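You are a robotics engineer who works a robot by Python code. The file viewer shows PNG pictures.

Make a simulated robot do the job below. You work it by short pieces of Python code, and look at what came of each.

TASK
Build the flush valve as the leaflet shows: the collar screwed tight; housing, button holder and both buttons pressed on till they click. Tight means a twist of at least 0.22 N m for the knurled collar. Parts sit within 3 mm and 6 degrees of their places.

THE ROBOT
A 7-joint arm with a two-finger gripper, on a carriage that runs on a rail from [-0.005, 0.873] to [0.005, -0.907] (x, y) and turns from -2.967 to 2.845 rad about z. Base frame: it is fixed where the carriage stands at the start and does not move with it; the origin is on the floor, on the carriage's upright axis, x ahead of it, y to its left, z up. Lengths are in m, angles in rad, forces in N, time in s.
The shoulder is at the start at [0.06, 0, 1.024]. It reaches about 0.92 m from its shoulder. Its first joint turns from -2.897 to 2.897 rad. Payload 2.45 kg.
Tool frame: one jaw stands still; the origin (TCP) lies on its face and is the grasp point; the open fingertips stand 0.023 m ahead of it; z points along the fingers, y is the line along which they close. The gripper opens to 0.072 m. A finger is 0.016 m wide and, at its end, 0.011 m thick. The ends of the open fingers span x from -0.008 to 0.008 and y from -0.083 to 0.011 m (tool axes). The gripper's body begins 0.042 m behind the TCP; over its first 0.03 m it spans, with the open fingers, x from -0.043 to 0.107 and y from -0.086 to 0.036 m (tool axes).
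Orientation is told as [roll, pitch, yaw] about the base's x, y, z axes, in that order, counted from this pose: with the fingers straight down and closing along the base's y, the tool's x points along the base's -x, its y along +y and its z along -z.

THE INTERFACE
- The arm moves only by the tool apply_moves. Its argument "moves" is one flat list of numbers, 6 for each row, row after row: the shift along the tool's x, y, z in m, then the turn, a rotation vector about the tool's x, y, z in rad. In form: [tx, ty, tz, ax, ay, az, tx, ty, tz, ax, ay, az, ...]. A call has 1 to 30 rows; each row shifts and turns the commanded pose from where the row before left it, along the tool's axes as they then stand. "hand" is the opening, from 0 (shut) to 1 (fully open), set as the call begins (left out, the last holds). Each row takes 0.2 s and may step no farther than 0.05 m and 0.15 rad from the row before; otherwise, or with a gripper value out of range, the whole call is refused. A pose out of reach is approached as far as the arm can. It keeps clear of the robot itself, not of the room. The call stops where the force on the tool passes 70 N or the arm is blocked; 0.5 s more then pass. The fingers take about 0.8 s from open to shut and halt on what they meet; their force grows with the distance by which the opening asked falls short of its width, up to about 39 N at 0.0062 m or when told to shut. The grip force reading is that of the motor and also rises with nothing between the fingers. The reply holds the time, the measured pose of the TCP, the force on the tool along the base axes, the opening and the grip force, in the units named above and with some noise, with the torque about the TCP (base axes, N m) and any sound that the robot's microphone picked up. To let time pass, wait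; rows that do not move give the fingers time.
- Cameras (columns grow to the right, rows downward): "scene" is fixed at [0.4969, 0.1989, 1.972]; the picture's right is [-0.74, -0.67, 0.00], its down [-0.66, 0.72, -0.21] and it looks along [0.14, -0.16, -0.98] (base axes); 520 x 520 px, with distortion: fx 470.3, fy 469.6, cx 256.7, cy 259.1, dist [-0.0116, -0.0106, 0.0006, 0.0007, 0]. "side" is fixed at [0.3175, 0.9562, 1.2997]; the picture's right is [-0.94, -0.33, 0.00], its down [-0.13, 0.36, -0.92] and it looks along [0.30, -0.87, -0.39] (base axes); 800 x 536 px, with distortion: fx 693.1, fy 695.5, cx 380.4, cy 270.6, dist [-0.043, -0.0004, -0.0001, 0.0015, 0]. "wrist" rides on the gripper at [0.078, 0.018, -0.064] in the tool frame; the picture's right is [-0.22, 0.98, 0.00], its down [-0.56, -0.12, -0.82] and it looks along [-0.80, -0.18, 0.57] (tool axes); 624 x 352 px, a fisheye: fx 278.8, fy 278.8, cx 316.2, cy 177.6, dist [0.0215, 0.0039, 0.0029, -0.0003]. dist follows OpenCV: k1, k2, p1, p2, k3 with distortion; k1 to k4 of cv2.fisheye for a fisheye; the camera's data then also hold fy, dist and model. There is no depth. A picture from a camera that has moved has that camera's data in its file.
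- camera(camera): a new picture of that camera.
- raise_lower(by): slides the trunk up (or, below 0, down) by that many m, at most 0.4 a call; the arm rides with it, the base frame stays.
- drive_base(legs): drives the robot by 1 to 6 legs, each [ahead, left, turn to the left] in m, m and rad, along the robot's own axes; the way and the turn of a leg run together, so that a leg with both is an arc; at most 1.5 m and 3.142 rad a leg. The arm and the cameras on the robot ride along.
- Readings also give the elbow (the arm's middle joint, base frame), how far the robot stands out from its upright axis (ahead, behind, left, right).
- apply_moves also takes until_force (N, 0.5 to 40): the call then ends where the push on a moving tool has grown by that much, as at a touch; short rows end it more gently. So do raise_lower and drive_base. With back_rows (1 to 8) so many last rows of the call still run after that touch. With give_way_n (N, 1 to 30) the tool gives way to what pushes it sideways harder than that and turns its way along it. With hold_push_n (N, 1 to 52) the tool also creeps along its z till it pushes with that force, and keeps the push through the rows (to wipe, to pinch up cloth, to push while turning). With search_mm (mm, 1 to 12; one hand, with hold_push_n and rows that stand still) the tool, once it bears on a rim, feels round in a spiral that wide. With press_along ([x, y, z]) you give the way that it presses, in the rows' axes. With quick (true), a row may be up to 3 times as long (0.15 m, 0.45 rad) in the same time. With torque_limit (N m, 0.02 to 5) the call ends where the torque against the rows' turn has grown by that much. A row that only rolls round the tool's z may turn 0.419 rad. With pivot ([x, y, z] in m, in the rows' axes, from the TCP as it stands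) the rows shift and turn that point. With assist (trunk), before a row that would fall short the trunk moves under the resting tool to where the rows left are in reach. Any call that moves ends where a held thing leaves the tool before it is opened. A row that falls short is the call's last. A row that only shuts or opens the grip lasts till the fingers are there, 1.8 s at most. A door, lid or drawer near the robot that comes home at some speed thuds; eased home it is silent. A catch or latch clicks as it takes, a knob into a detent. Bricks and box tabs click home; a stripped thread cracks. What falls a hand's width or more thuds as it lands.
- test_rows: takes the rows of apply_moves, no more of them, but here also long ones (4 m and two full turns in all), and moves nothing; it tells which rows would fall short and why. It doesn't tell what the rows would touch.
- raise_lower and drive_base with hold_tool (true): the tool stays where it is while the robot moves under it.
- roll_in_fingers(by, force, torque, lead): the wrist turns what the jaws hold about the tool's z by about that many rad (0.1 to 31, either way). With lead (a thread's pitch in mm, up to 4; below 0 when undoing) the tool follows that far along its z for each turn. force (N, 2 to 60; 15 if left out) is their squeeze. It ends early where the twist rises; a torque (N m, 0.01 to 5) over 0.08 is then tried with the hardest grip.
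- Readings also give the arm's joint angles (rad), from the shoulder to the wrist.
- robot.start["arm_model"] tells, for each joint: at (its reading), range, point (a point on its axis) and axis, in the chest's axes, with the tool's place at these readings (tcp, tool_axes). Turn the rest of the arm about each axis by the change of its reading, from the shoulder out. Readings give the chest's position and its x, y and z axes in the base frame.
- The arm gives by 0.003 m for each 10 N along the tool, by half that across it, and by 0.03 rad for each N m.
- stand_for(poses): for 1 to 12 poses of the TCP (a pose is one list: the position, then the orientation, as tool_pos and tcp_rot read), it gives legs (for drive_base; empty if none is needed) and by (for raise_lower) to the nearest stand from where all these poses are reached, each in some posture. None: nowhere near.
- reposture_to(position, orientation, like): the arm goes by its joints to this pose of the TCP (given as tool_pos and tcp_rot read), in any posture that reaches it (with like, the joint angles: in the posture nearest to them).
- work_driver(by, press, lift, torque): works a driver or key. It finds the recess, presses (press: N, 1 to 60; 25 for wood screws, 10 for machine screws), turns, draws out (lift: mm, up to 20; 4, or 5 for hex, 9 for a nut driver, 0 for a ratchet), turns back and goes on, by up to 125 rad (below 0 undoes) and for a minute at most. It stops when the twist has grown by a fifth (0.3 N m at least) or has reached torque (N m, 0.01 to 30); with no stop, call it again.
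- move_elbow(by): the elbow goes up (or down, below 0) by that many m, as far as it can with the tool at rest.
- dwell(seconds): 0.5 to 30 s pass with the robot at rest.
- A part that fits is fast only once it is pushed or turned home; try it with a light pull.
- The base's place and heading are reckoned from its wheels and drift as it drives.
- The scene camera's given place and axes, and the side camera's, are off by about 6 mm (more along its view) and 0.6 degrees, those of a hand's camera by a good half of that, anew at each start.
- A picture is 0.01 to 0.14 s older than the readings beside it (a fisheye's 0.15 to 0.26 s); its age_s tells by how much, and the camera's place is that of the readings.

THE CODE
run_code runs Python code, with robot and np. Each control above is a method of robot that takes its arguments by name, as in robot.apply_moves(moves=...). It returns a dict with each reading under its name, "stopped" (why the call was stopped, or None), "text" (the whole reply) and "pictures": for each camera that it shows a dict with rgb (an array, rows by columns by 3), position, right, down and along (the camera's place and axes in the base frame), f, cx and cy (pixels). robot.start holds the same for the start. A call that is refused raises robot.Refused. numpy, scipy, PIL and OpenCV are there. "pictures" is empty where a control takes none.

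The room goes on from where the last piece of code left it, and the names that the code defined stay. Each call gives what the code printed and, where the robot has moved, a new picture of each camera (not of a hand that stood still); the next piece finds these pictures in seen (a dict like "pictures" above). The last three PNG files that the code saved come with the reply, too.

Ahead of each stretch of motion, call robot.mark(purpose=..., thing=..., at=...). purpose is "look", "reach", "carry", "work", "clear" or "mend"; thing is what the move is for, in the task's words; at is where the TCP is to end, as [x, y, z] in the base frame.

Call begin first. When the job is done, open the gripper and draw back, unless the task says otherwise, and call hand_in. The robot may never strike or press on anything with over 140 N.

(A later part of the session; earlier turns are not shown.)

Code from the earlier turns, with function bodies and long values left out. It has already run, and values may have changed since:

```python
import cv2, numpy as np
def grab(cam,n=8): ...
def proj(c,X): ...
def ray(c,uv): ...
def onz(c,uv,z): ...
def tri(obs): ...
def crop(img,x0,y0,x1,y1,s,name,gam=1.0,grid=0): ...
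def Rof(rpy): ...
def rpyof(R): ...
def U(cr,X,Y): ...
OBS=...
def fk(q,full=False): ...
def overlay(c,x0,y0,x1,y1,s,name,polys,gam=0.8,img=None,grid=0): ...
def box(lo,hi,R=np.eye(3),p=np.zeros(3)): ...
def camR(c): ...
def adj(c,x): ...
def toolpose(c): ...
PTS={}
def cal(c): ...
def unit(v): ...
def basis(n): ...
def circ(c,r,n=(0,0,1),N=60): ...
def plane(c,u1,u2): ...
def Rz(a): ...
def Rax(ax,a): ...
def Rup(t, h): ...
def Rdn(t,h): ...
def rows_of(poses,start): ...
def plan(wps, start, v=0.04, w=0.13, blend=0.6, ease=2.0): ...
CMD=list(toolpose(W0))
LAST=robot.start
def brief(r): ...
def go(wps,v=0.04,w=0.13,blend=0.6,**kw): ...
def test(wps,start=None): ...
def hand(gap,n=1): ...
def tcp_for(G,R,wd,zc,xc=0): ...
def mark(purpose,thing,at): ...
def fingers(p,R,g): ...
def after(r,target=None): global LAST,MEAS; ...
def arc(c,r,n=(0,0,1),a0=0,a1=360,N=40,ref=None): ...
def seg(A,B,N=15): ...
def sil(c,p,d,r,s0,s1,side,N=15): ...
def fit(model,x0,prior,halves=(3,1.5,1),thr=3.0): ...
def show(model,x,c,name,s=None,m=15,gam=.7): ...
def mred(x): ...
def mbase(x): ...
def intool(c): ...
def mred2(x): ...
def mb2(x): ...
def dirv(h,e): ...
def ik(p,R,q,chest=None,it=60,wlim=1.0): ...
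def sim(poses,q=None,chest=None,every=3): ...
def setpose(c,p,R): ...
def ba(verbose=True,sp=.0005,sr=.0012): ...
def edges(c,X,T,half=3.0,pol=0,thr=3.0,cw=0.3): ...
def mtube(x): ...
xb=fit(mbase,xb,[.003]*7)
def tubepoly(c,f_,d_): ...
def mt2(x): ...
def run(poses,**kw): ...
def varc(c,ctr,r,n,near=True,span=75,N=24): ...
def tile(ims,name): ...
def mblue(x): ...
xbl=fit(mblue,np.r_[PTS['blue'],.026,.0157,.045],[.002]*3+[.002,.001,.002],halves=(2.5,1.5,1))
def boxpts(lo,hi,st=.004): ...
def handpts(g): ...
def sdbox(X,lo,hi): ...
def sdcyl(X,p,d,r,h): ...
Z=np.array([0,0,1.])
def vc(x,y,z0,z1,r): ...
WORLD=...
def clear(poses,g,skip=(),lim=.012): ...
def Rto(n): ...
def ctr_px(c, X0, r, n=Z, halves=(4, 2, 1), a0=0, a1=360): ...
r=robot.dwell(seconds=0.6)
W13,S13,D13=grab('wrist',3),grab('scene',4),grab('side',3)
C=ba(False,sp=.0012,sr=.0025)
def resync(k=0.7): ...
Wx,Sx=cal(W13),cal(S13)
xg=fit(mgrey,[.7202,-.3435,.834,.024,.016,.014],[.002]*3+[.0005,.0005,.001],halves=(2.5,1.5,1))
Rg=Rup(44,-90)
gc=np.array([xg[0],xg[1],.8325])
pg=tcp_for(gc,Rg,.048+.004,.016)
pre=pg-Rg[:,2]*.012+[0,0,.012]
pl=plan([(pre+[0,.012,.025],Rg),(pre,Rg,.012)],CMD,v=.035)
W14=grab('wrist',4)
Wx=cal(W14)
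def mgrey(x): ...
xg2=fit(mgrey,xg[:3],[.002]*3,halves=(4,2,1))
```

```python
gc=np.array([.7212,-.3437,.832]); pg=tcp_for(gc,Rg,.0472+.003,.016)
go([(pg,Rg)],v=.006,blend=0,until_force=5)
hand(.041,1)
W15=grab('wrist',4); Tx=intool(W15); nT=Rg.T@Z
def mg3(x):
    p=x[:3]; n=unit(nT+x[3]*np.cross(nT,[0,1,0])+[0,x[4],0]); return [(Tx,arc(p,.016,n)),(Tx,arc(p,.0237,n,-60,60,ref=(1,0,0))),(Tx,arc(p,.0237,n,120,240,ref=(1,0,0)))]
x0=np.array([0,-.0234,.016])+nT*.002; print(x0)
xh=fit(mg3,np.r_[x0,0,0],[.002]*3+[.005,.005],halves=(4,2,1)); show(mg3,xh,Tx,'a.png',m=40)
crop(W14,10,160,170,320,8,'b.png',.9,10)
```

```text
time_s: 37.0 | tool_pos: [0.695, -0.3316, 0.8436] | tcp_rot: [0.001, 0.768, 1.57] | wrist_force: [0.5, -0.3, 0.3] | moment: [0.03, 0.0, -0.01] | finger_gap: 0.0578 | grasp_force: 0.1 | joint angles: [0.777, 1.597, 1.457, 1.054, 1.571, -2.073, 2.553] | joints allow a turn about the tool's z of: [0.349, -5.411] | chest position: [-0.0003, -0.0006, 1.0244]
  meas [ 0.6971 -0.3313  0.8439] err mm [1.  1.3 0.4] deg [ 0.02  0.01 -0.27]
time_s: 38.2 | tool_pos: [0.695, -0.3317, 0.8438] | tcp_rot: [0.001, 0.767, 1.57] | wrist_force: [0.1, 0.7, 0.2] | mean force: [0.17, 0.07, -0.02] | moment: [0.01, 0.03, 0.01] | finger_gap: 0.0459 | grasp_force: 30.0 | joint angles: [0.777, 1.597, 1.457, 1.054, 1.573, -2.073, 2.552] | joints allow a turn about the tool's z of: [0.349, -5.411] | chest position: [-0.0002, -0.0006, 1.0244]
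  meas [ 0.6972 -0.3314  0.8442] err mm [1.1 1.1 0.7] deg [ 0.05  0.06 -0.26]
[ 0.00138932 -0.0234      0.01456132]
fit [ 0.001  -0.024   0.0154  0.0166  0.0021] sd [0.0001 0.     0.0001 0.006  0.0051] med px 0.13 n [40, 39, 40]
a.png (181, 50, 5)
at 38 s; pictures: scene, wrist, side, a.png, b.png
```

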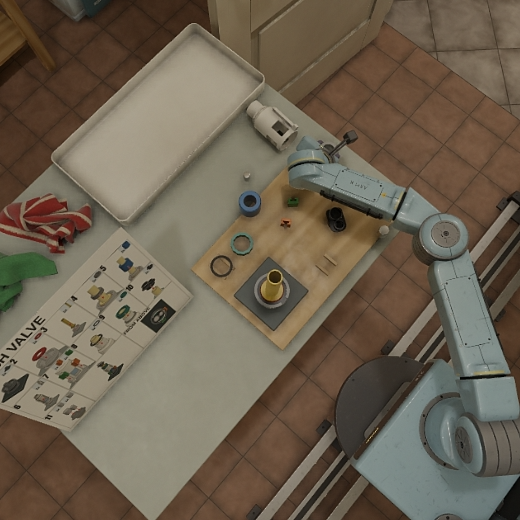

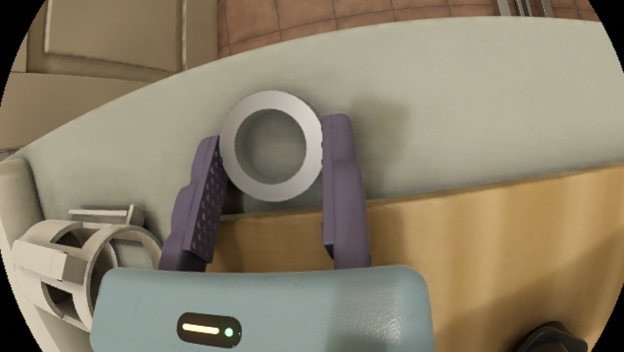

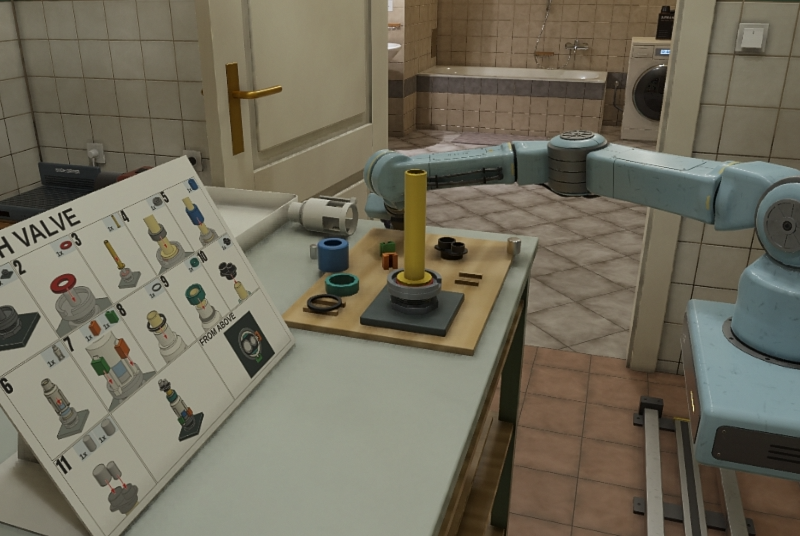

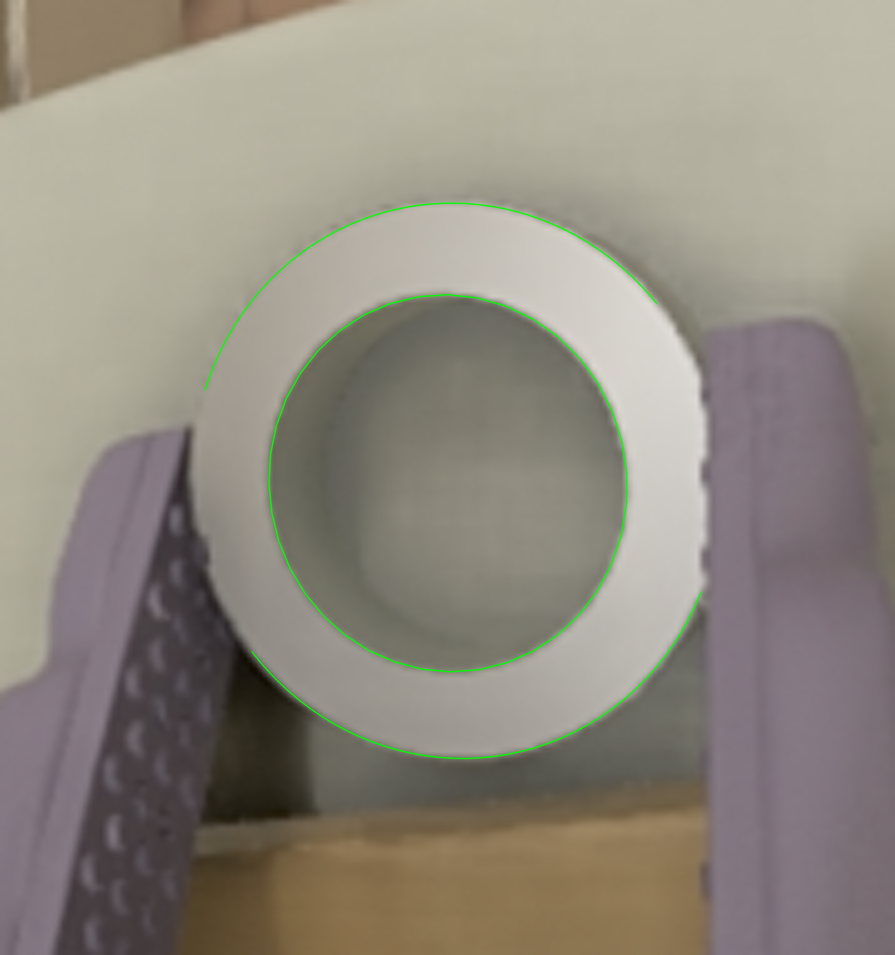

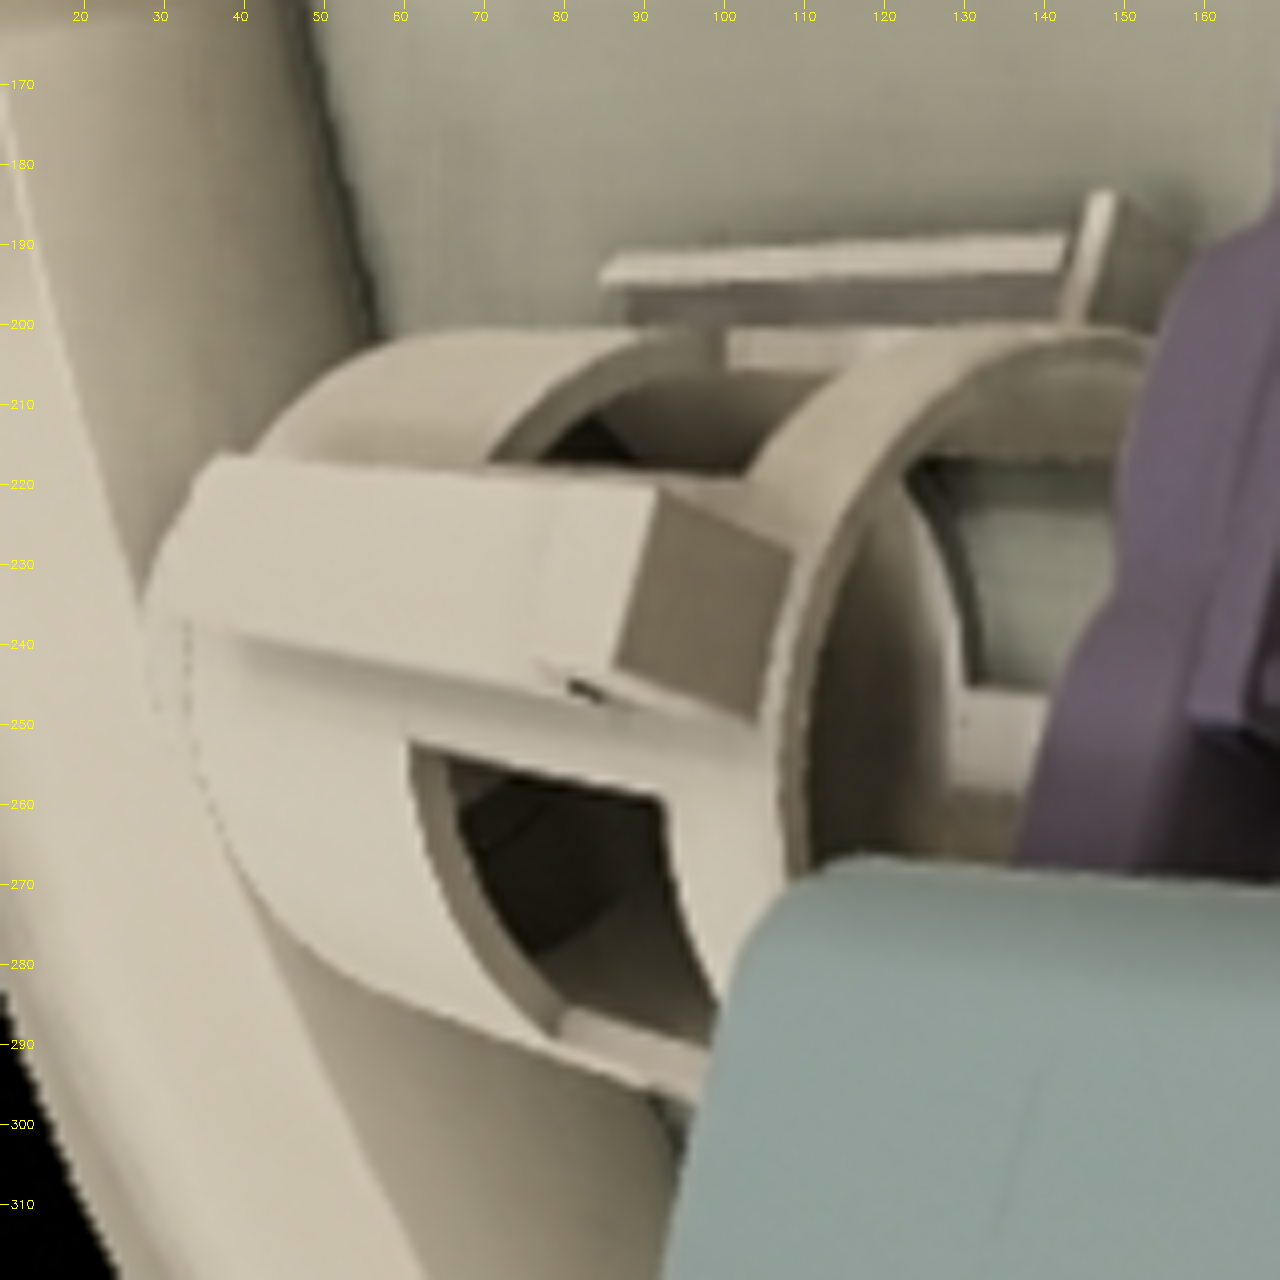

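```python
Sx,Dx=cal(S13),cal(D13)
xb=fit(mbase,xb,[.003]*7); B=np.array([xb[0],xb[1],0])
x2=fit(mt2,np.r_[B[:2],.8865,0,0,.0152,.012,.0255],[.002]*3+[.02,.02,.001,.001,.0005],halves=(1.5,1,1))
TT=x2[:3]+unit([x2[3],x2[4],1])*.1635; print('tube top',TT)
def armclear(poses,q=None,chest=None,skip=()):
    q=np.array(LAST['joint angles']) if q is None else q; ch=np.array(LAST['chest position']) if chest is None else np.array(chest); out={}
    for i,(p,R) in enumerate(poses):
        q,e=ik(p,R,q,ch); pts=fk(q,True)[1]+ch
        X=np.r_[seg(pts[1],pts[3])[0],seg(pts[3],pts[4],4)[0],seg(pts[4],pts[5])[0]]
        for w,f in WORLD.items():
            d=f(X).min()-.06
            if d<.04 and w not in skip and d<out.get(w,(1,))[0]: out[w]=(round(float(d),3),i)
    print('arm',out,q.round(2)); return q
hT=xh[:3]
Rb=Rup(44,-20); ph=TT+[0,0,.014+.008]-Rb@hT
pl=plan([(CMD[0]+[0,0,.04],Rg,.02),(np.array([.65,-.17,1.08]),Rup(44,-60)),(ph+[0,0,.022],Rb),(ph,Rb,.012)],CMD)
clear(pl,.046); armclear(pl)
mark('carry','grey ring',ph+[0,0,-.163])
run(pl)
W16,D16,S16=grab('wrist',4),grab('side',6),grab('scene',6); Tx=intool(W16)
xh=fit(mg3,np.r_[hT,0,0],[.002]*3+[.005,.005],halves=(3,2,1))
p_,R_=CMD; tT=R_.T@(TT-p_)
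overlay(Tx,200,70,350,220,7,'a.png',[circ(xh[:3],.016,nT),(circ(tT,.015,nT),(255,0,0)),(circ(tT,.0122,nT),(255,0,0))])
rp=[circ(p_+R_@hT,.0237),circ(p_+R_@hT,.016),circ(p_+R_@hT-Z*.014,.0237)]
tile([overlay(cal(D16),385,130,455,200,10,None,rp),overlay(cal(S16),250,250,300,300,14,None,rp)],'b.png')
```

```text
fit [0.5798 0.0417 0.8902 0.0409 0.0343 0.8825 0.0119] sd [0.0001 0.     0.     0.     0.     0.0001 0.    ] med px 0.12 n [39, 38, 37, 40, 33, 40, 14, 15, 40, 39, 39, 15, 15, 38]
fit [ 0.5799  0.0416  0.8878  0.0014 -0.005   0.015   0.0122  0.0255] sd [0.0001 0.0003 0.0001 0.001  0.002  0.0001 0.0001 0.0002] med px 0.09 n [14, 15, 15, 15, 40, 40, 40]
tube top [0.58014057 0.04080591 1.05133859]
{'fix-table': (7.7, 0), 'mov-table': (7.7, 0)}
arm {} [ 0.8   1.22  1.88  2.11  2.01 -2.15  2.39]
time_s: 42.1 | tool_pos: [0.5602, 0.021, 1.0834] | tcp_rot: [0.006, 0.768, 2.792] | wrist_force: [0.2, 1.1, -0.3] | moment: [-0.02, 0.06, 0.01] | finger_gap: 0.0459 | grasp_force: 30.0 | joint angles: [0.794, 1.229, 1.888, 2.114, 2.025, -2.183, 2.407] | joints allow a turn about the tool's z of: [0.698, -5.76] | chest position: [0.0003, 0.0005, 1.0245]
  meas [0.5597 0.0223 1.0833] err mm [-1.5  0.1 -0.4] deg [-0.24  0.11 -0.26]
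fit [ 0.0023 -0.0236  0.0142 -0.0021 -0.0546] sd [0.0001 0.0001 0.0001 0.0048 0.0094] med px 0.19 n [36, 38, 38]
at 42 s; pictures: scene, wrist, side, a.png, b.png
```

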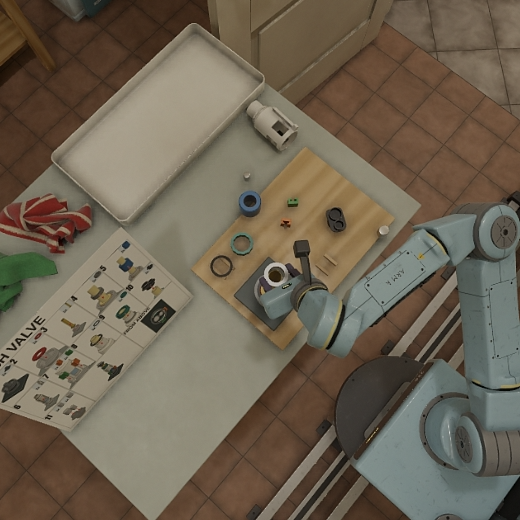

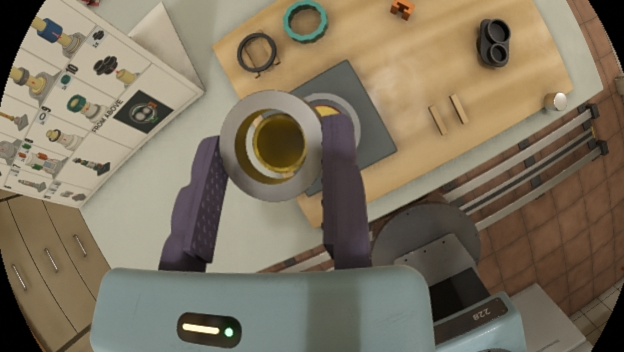

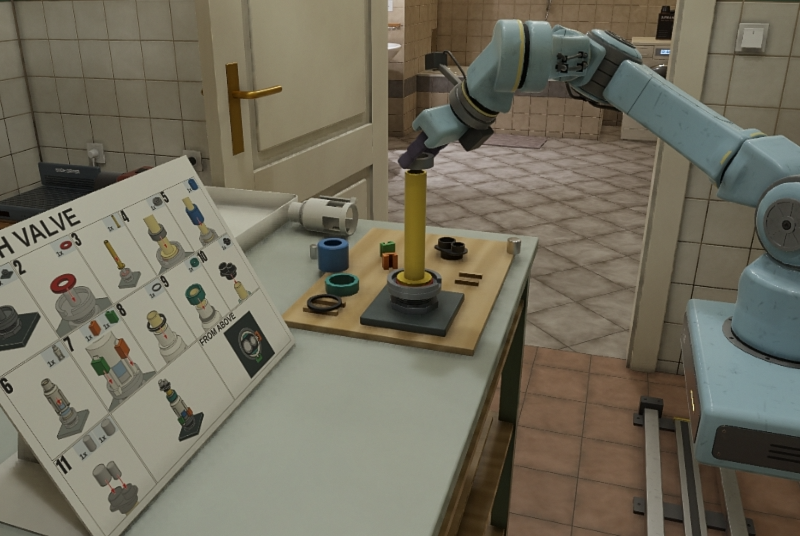

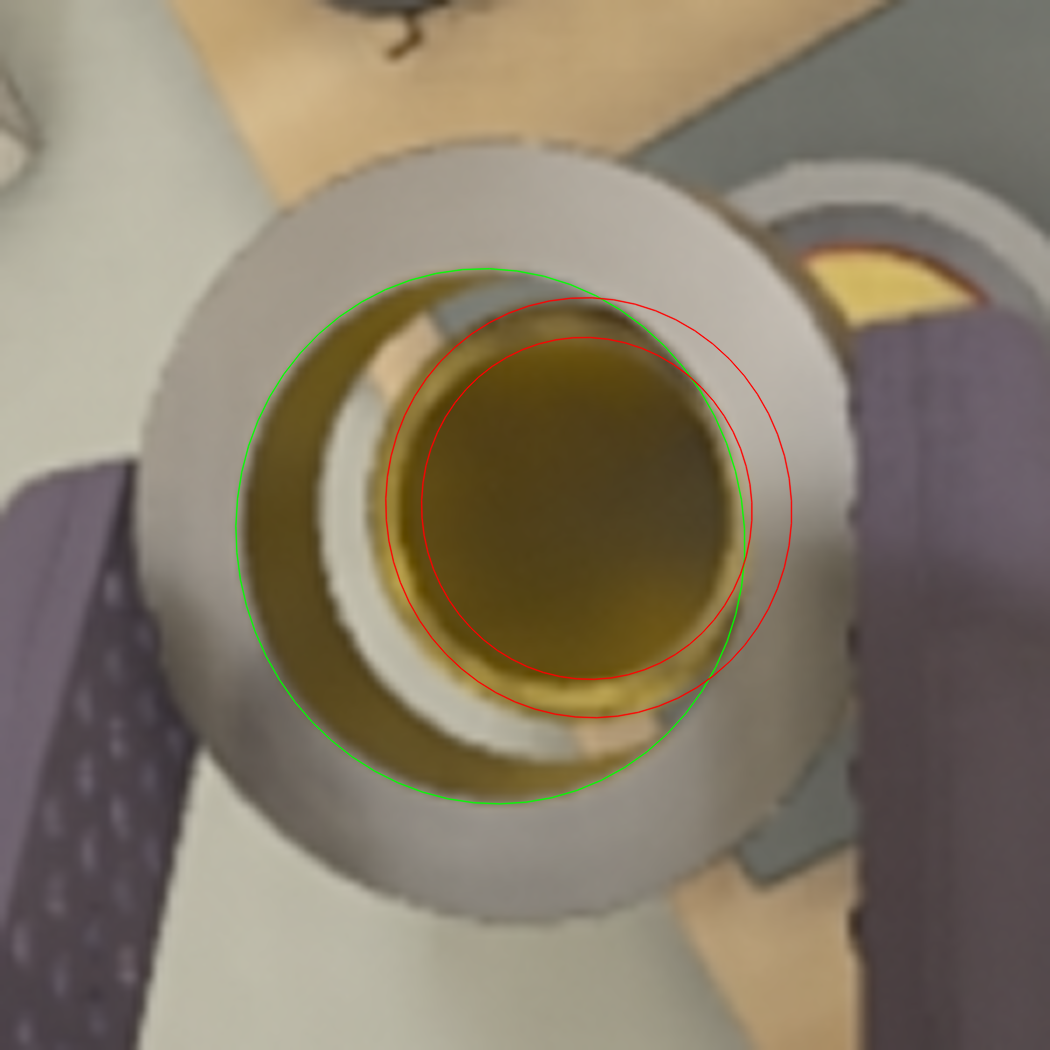

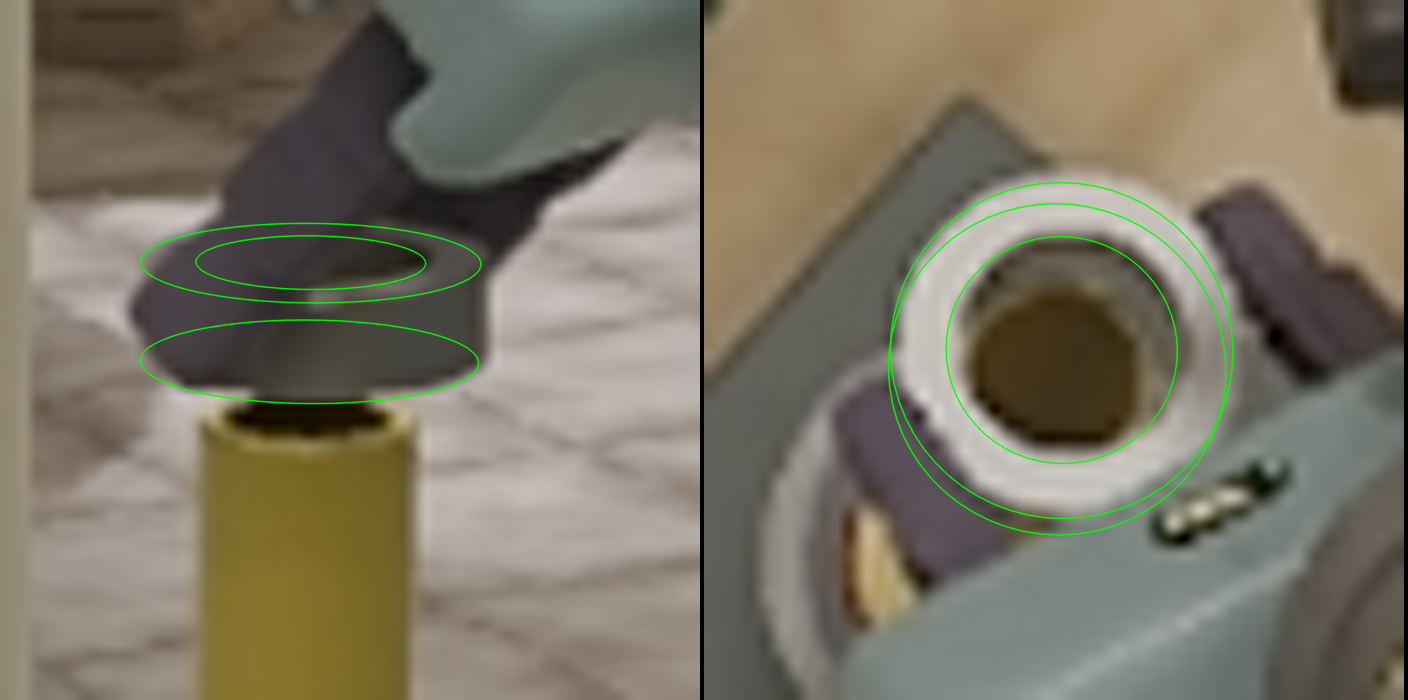

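```python
p=CMD[0]+[.0004,.0016,0]
r=go([(p+[0,0,-.004],Rb),(p+[0,0,-.024],Rb)],v=.005,blend=0,until_force=5)
if not r['stopped']:
    pe=p+[-.0001,.0004,0]; pe[2]=.9045-(Rb@hT)[2]
    r=go([(pe+[0,0,.006],Rb)],v=.02)
    r=go([(pe+[0,0,-.002],Rb)],v=.003,blend=0,until_force=4)
W17,D17=grab('wrist',3),grab('side',4)
crop(D17,365,200,485,320,8,'a.png',.7)
print(CMD[0]+Rb@hT)
```

```text
time_s: 43.6 | tool_pos: [0.5606, 0.0242, 1.0599] | tcp_rot: [0.006, 0.768, 2.792] | wrist_force: [0.3, 0.2, -0.9] | moment: [0.0, 0.04, -0.04] | finger_gap: 0.0459 | grasp_force: 30.5 | joint angles: [0.784, 1.262, 1.848, 2.143, 1.979, -2.178, 2.436] | joints allow a turn about the tool's z of: [0.698, -5.76] | chest position: [-0.0012, 0.0001, 1.0233]
  meas [0.5627 0.025  1.0606] err mm [1.1 1.2 0.9] deg [-0.25 -0.09 -0.48]
time_s: 45.9 | tool_pos: [0.5601, 0.0236, 0.9208] | tcp_rot: [-0.002, 0.771, 2.791] | wrist_force: [-0.5, 0.1, -1.1] | moment: [-0.03, 0.02, 0.03] | finger_gap: 0.0459 | grasp_force: 30.0 | joint angles: [0.766, 1.522, 1.627, 2.26, 1.676, -2.208, 2.545] | joints allow a turn about the tool's z of: [0.349, -5.76] | chest position: [-0.0004, 0.0006, 1.021]
  meas [0.5599 0.0233 0.9203] err mm [-1.7 -0.9 -0.5] deg [ 0.06 -0.07 -0.11]
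time_s: 47.3 | tool_pos: [0.561, 0.024, 0.9144] | tcp_rot: [-0.002, 0.771, 2.791] | wrist_force: [-0.1, 0.7, 1.6] | moment: [-0.02, 0.0, 0.0] | finger_gap: 0.0459 | grasp_force: 30.1 | joint angles: [0.763, 1.527, 1.613, 2.258, 1.658, -2.201, 2.545] | joints allow a turn about the tool's z of: [0.349, -5.76] | chest position: [-0.0004, 0.0006, 1.021] | stopped in row 3: the force on the tool changed by as much as was asked; the commanded pose now lies on the row's line, as far along as the tool got
  meas [0.5607 0.0255 0.914 ] err mm [-0.8  1.3  1.2] deg [-0.08 -0.1  -0.08]
  STOP: stopped in row 3: the force on the tool changed by as much as was asked; the commanded pose now lies on the row's line, as far along as the tool got [0.5607 0.0255 0.914 ]
  CMD [0.5615 0.0242 0.9142]
[0.58044057 0.04280591 0.90387288]
at 47 s; pictures: scene, wrist, side, a.png
```

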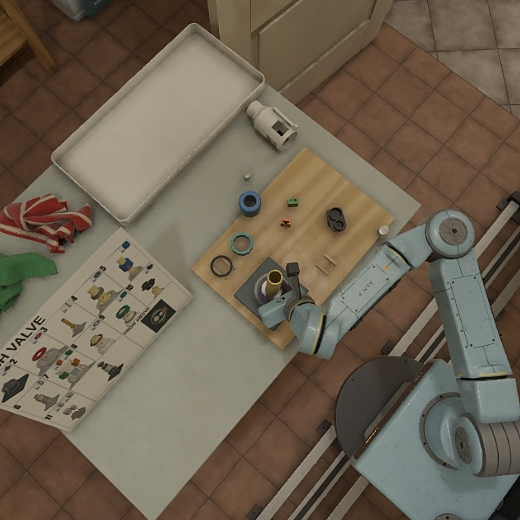

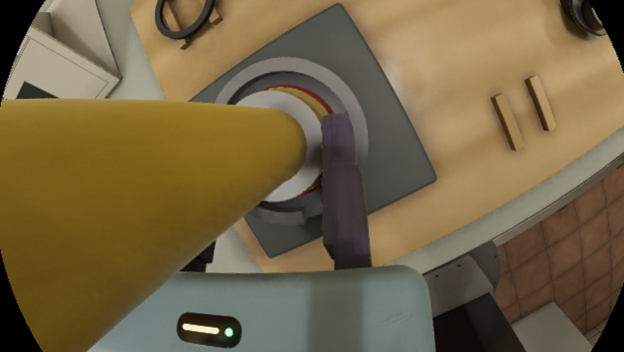

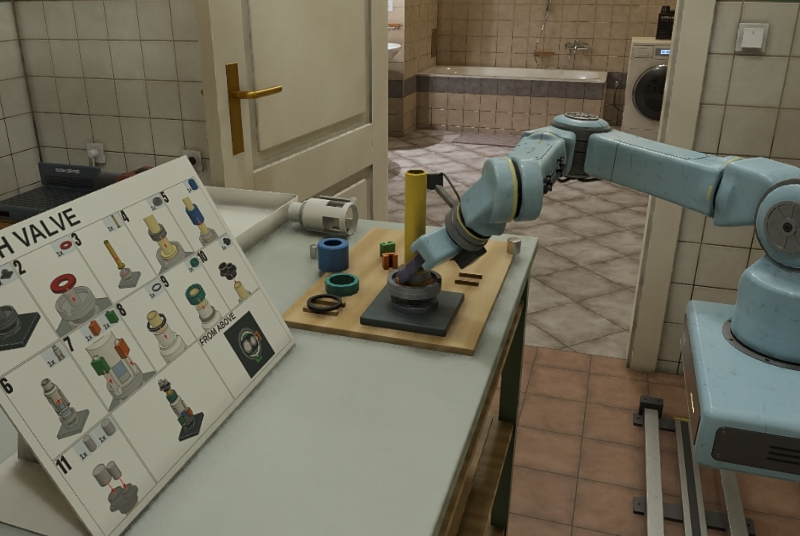

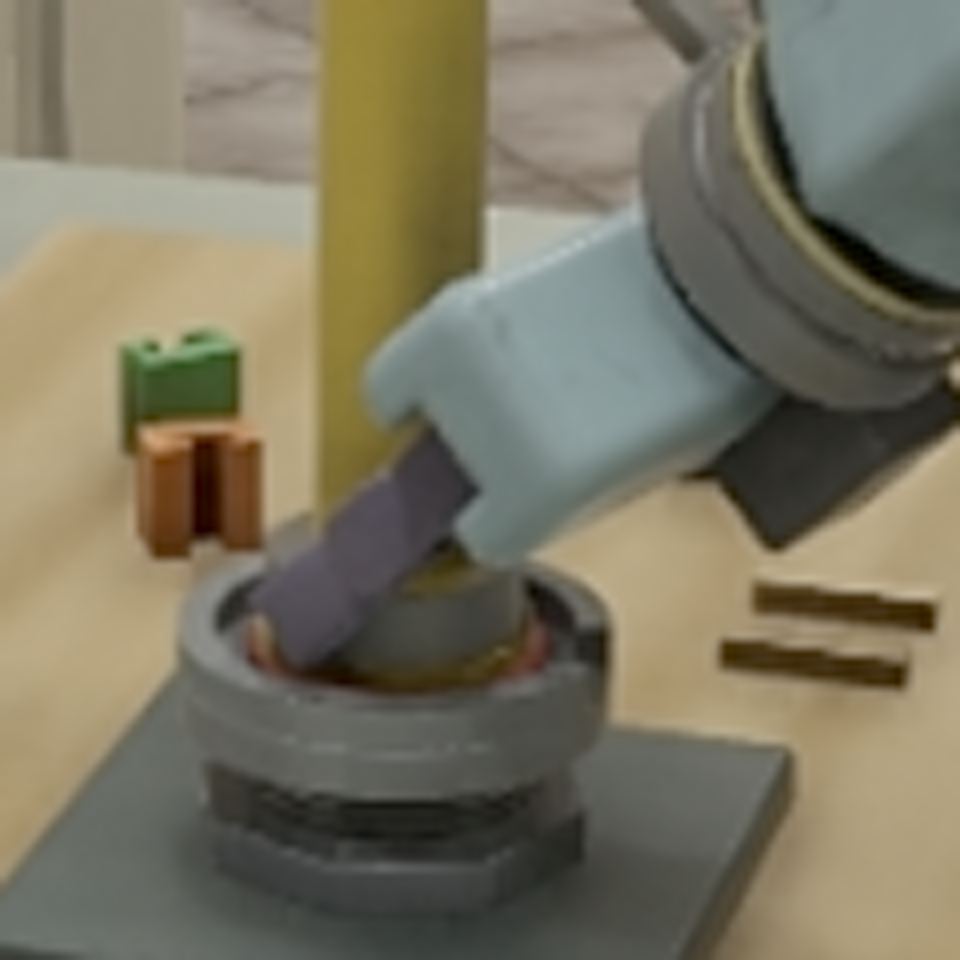

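```python
WORLD['tube']=vc(B[0],B[1],.88,1.051,.0152); WORLD['grey']=vc(B[0],B[1],.88,.9045,.024)
xbl=fit(mblue,xbl,[.002]*3+[.002,.001,.002],halves=(2.5,1.5,1))
Rg=Rup(44,0); gc=xbl[:3]-Z*.013; pg=tcp_for(gc,Rg,.054+.005,.015); pre=pg-Rg[:,2]*.02+[0,0,.022]
p1=CMD[0]+Rb[:,1]*.003+[0,0,.002]
bk=p1-Rb[:,2]*.07+Rb[:,1]*.003
pl=plan([(bk,Rb,.02),(np.array([.515,-.06,.965]),Rup(44,-10)),(np.array([.56,-.125,.955]),Rg),(pre+[-.02,0,.015],Rg),(pre,Rg,.012)],(p1,Rb)); clear(pl,.066); armclear(pl)
mark('clear','grey ring',bk)
run([(CMD[0],Rb),(p1,Rb)],hand=.066/.072)
run(pl[:4]); mark('reach','blue float',pg); run(pl[4:])
W18,S18,D18=grab('wrist',4),grab('scene',4),grab('side',4); Wx=cal(W18)
def mb4(x): return [(Wx,arc(x,.016,Z)),(Wx,arc(x-Z*.002,.027,Z,-70,70))]
xq=fit(mb4,xbl[:3],[.002]*3,halves=(5,2,1)); show(mb4,xq,Wx,'a.png',m=50)
print('in CMD frame',xq-toolpose(W18)[0]+CMD[0])
```

```text
fit [ 0.7666 -0.0897  0.8771  0.0271  0.0159  0.045 ] sd [0.0001 0.     0.0001 0.0001 0.     0.002 ] med px 0.14 n [40, 40, 40, 40, 15, 15, 14, 14, 15, 15]
{'fix-seat': (8.5, 0), 'fix-tube': (10.8, 0), 'fix-grey': (2.0, 0), 'mov-seat': (8.5, 0), 'mov-tube': (10.7, 5)}
arm {} [ 0.85  1.81  1.93  1.59  1.33 -1.54  1.08]
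time_s: 48.4 | tool_pos: [0.5589, 0.0224, 0.9166] | tcp_rot: [-0.002, 0.771, 2.791] | wrist_force: [0.4, 0.3, -0.8] | moment: [0.03, -0.01, -0.02] | finger_gap: 0.0662 | grasp_force: 0.0 | joint angles: [0.771, 1.524, 1.616, 2.265, 1.66, -2.197, 2.541] | joints allow a turn about the tool's z of: [0.349, -5.76] | chest position: [-0.0005, 0.0005, 1.021]
  meas [0.5607 0.0219 0.918 ] err mm [0.2 0.5 1.8] deg [-0.02 -0.17 -0.19]
time_s: 49.7 | tool_pos: [0.5192, 0.0285, 0.959] | tcp_rot: [-0.002, 0.771, 2.791] | wrist_force: [-1.0, -1.0, -0.4] | moment: [0.03, 0.01, 0.01] | finger_gap: 0.0662 | grasp_force: 0.1 | joint angles: [0.78, 1.367, 1.662, 2.368, 1.827, -2.196, 2.672] | joints allow a turn about the tool's z of: [0.349, -5.934] | chest position: [0.0007, -0.0003, 1.0228]
  meas [0.5209 0.0302 0.9605] err mm [0.4 0.2 1.2] deg [ 0.13 -0.16 -0.42]
time_s: 52.4 | tool_pos: [0.742, -0.1205, 0.911] | tcp_rot: [-0.002, 0.765, 3.136] | wrist_force: [0.1, -0.6, 0.2] | moment: [-0.02, 0.01, 0.0] | finger_gap: 0.0662 | grasp_force: 0.0 | joint angles: [0.867, 1.772, 1.88, 1.59, 1.34, -1.497, 1.098] | joints allow a turn about the tool's z of: [1.92, -4.189] | chest position: [0.0003, -0.0004, 1.0207]
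  meas [ 0.7427 -0.1195  0.9114] err mm [ 0.4 -0.4  0. ] deg [ 0.15  0.16 -0.06]
fit [ 0.7682 -0.0893  0.8763] sd [0.     0.0001 0.0002] med px 0.13 n [40, 40]
a.png (173, 14, 5)
in CMD frame [ 0.76780813 -0.08892348  0.87628345]
at 52 s; pictures: scene, wrist, side, a.png
```

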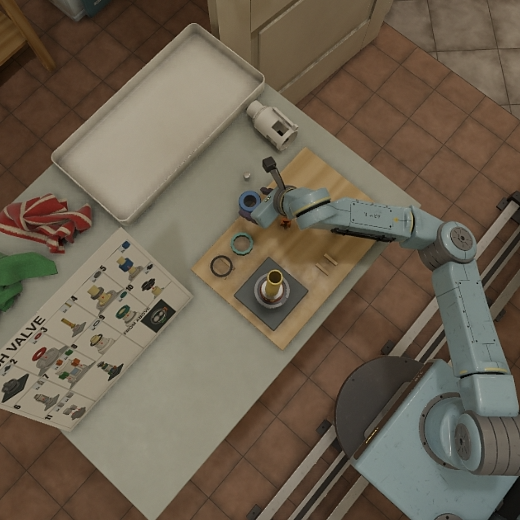

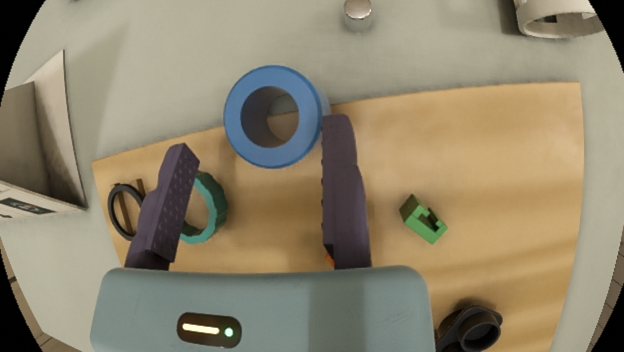

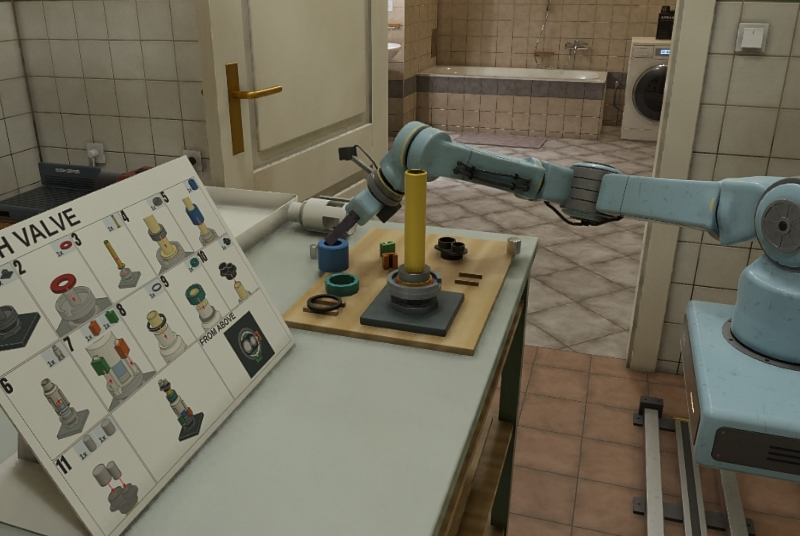

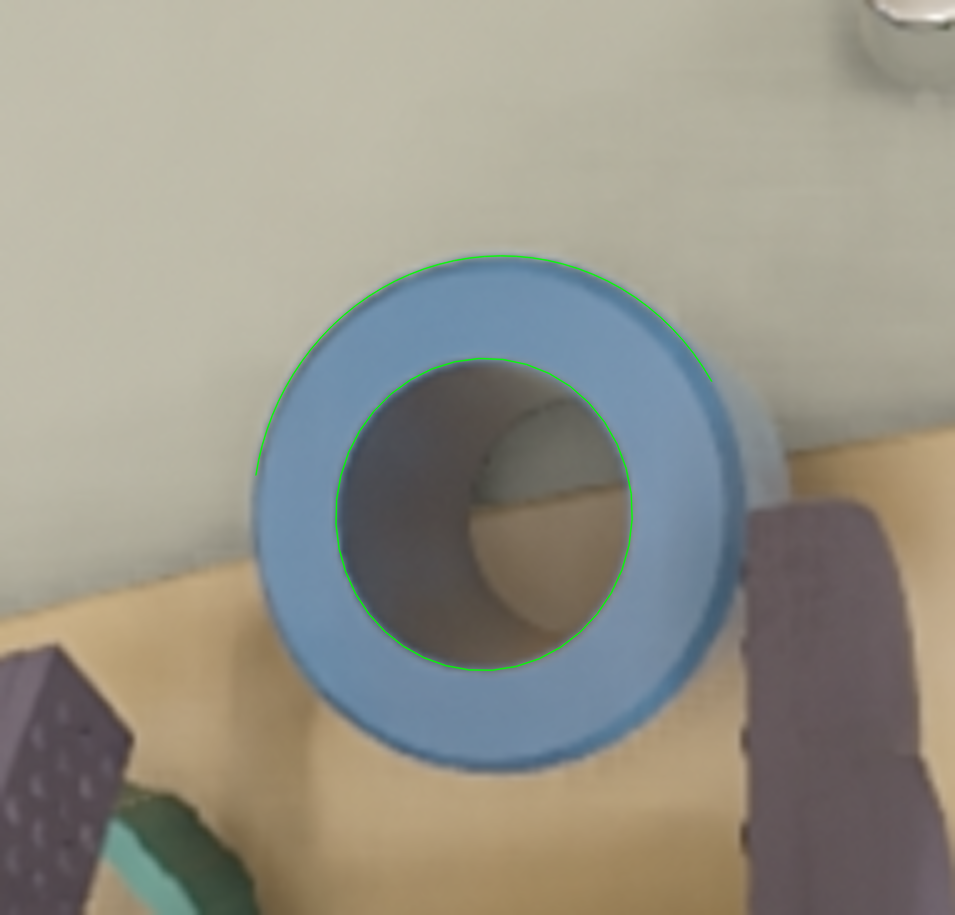

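```python
gc=np.array([.7676,-.0890,.8765-.013]); pg=tcp_for(gc,Rg,.054+.0035,.015)
clear([(pg,Rg)],.066)
go([(pg,Rg)],v=.014)
hand(.049,1); print(LAST['elbow'])
W19=grab('wrist',4); Tx=intool(W19); nT=Rg.T@Z
def mb5(x):
    p=x[:3]; n=unit(nT+x[3]*np.cross(nT,[0,1,0])+[0,x[4],0]); return [(Tx,arc(p,.016,n)),(Tx,arc(p-n*.002,.027,n,-60,60,ref=(1,0,0))),(Tx,arc(p-n*.002,.027,n,120,240,ref=(1,0,0))),(Tx,arc(p-n*.045,.016,n,-50,50,ref=(0,-1,0)))]
x0=np.array([0,-.027,.015])+nT*.013; print(x0)
xh=fit(mb5,np.r_[x0,0,0],[.002]*3+[.02,.02],halves=(4,2,1)); show(mb5,xh,Tx,'a.png',m=40)
```

```text
{'fix-blue': (0.5, 0), 'mov-blue': (11.6, 0)}
time_s: 53.7 | tool_pos: [0.7555, -0.1162, 0.874] | tcp_rot: [-0.002, 0.765, 3.136] | wrist_force: [-0.2, -0.1, 0.2] | moment: [0.02, 0.02, 0.02] | finger_gap: 0.0662 | grasp_force: 0.1 | joint angles: [0.85, 1.785, 1.801, 1.532, 1.272, -1.382, 1.073] | joints allow a turn about the tool's z of: [2.094, -6.283] | chest position: [0.0002, -0.0003, 1.0212]
  meas [ 0.7571 -0.1155  0.8749] err mm [-0.1  2.2  0.6] deg [ 0.06  0.1  -0.3 ]
time_s: 54.9 | tool_pos: [0.7554, -0.1162, 0.8741] | tcp_rot: [-0.001, 0.763, 3.137] | wrist_force: [0.4, 0.5, 0.0] | mean force: [0.02, 0.09, 0.15] | moment: [0.01, 0.03, 0.0] | finger_gap: 0.0535 | grasp_force: 23.5 | joint angles: [0.85, 1.785, 1.801, 1.532, 1.272, -1.382, 1.073] | joints allow a turn about the tool's z of: [2.094, -6.283] | chest position: [0.0002, -0.0003, 1.0212]
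  meas [ 0.757  -0.1155  0.8751] err mm [-0.2  2.2  0.8] deg [ 0.06  0.08 -0.29]
[0.3518, -0.2773, 0.9475]
[ 0.00903056 -0.027       0.00564858]
fit [ 0.0094 -0.027   0.005  -0.0026  0.0174] sd [0.0001 0.     0.0001 0.0021 0.0014] med px 0.19 n [40, 40, 38, 38]
a.png (155, 43, 4)
at 55 s; pictures: scene, wrist, side, a.png
```

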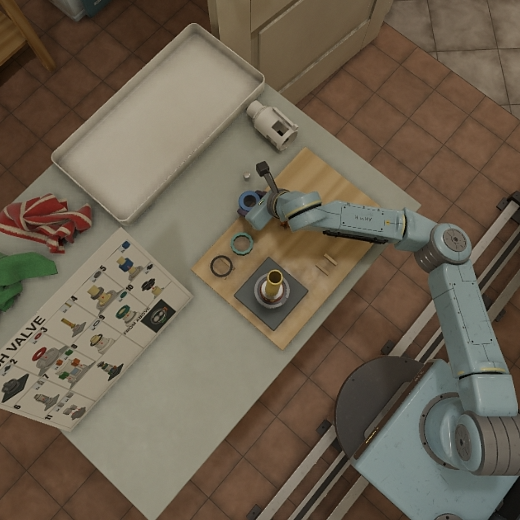

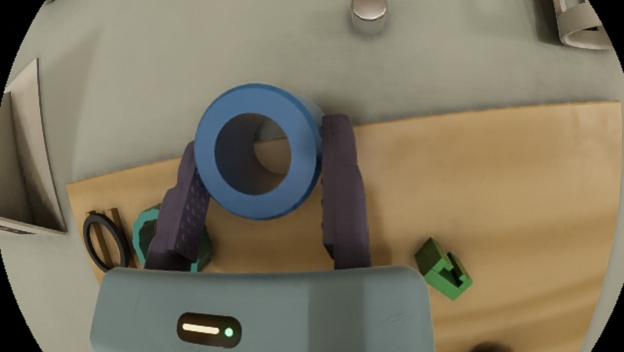

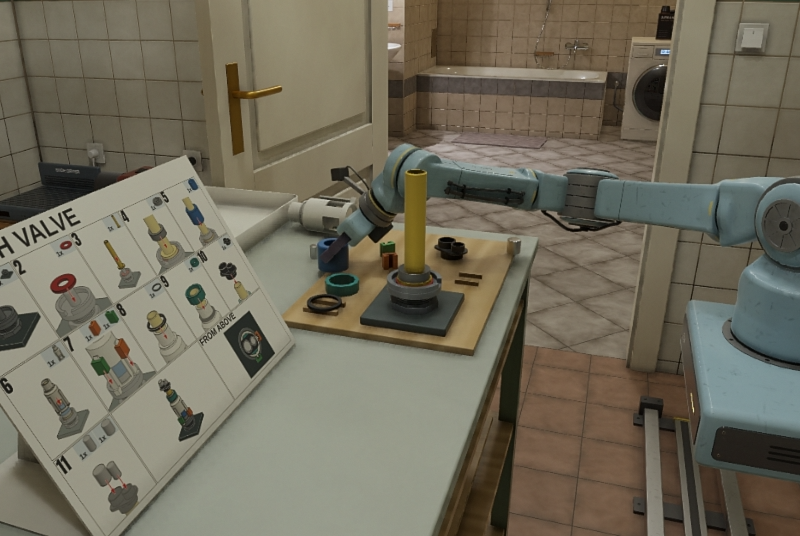

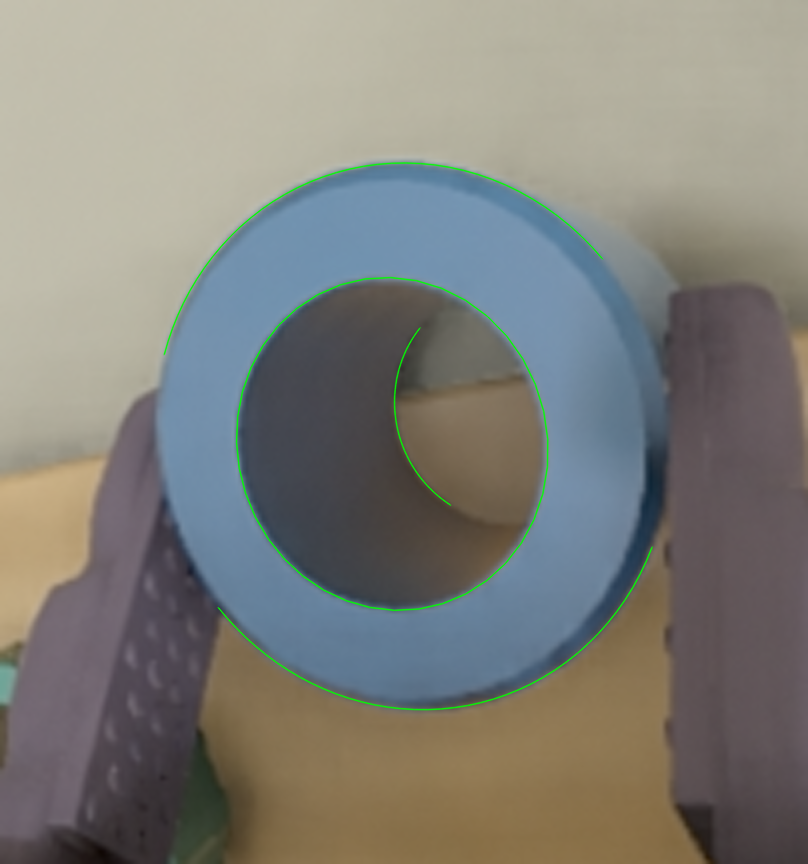

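```python
hT=xh[:3]; del WORLD['blue']
def clear(poses,g,skip=(),lim=.012,held=None):
    H=handpts(g); out={}
    if held is not None: H['held']=held
    for i,(p,R) in enumerate([a[:2] for a in poses]):
        for k,X in H.items():
            Y=X@R.T+p
            for w,f in WORLD.items():
                if w in skip: continue
                d=f(Y).min()
                if d<lim and d<out.get((k,w),(1,))[0]: out[k,w]=(d,i)
    print({f'{k}-{w}':(round(float(d)*1e3,1),i) for (k,w),(d,i) in out.items()},len(poses))
Sx,Dx=cal(S18),cal(D18)
x2=fit(mt2,x2,[.002]*3+[.02,.02,.001,.001,.0005],halves=(1.5,1,1)); TT=x2[:3]+unit([x2[3],x2[4],1])*.1635; print('tube top',TT)
Rb=Rup(44,-10); ph=TT+[.0002,.0006,.045+.007]-Rb@hT
pl=plan([(CMD[0]+[-.003,0,.04],Rg,.02),(np.array([.68,-.06,1.115]),Rup(44,-5)),(ph+[0,0,.02],Rb),(ph,Rb,.012)],CMD)
clear(pl,.054,held=np.concatenate([circ(hT-nT*s,.027,nT) for s in (0,.02,.045)]),lim=.02); armclear(pl)
mark('carry','blue float',ph+[0,0,-.154])
run(pl)
W20,D20,S20=grab('wrist',4),grab('side',6),grab('scene',6); Tx=intool(W20)
p_,R_=CMD; tT=R_.T@(TT-p_)
overlay(Tx,185,70,335,220,7,'a.png',[circ(hT,.016,nT),circ(hT-nT*.045,.016,nT),(circ(tT,.0145,nT),(255,0,0)),(circ(tT,.0122,nT),(255,0,0))],.5)
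Sx,Dx=cal(S20),cal(D20)
def mb6(x): return [(Sx,arc(x,.016)),(Dx,sil(Dx,x-Z*.045,Z,.027,.003,.018,1)),(Dx,sil(Dx,x-Z*.045,Z,.027,.003,.018,-1)),(Dx,varc(Dx,x-Z*.045,.0255,Z,span=60))]
xq=fit(mb6,p_+R_@hT,[.002]*3,halves=(2,1.5,1)); print('off',(xq-TT)*1e3)
tile([show(mb6,xq,Dx,None,s=10,m=22),show(mb6,xq,Sx,None,s=14)],'b.png')
```

```text
fit [ 0.5805  0.0391  0.888  -0.003   0.0112  0.0152  0.0122  0.0251] sd [0.0001 0.0004 0.0001 0.0012 0.0025 0.0001 0.0001 0.0003] med px 0.1 n [15, 14, 14, 15, 40, 40, 36]
tube top [0.58000773 0.04089816 1.05147067]
{'held-table': (18.5, 0), 'held-board': (6.5, 0), 'held-tube': (13.6, 14)} 15
arm {} [ 0.91  1.08  1.84  2.1   1.89 -1.74  2.01]
time_s: 58.4 | tool_pos: [0.5636, 0.0153, 1.0996] | tcp_rot: [-0.005, 0.77, 2.967] | wrist_force: [0.4, 0.4, -0.5] | moment: [0.04, 0.01, -0.02] | finger_gap: 0.0535 | grasp_force: 23.9 | joint angles: [0.916, 1.101, 1.855, 2.105, 1.89, -1.752, 2.018] | joints allow a turn about the tool's z of: [1.047, -5.411] | chest position: [0.0002, -0.0003, 1.021]
  meas [0.5643 0.0179 1.1004] err mm [-1.1  1.2 -0.1] deg [ 0.27 -0.15  0.3 ]
fit [0.5796 0.0403 1.1013] sd [0.0001 0.0002 0.0002] med px 0.1 n [40, 15, 15, 18]
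off [-0.45237139 -0.56363273 49.82298978]
None (374, 132, 10)
None (252, 248, 14)
at 58 s; pictures: scene, wrist, side, a.png, b.png
```

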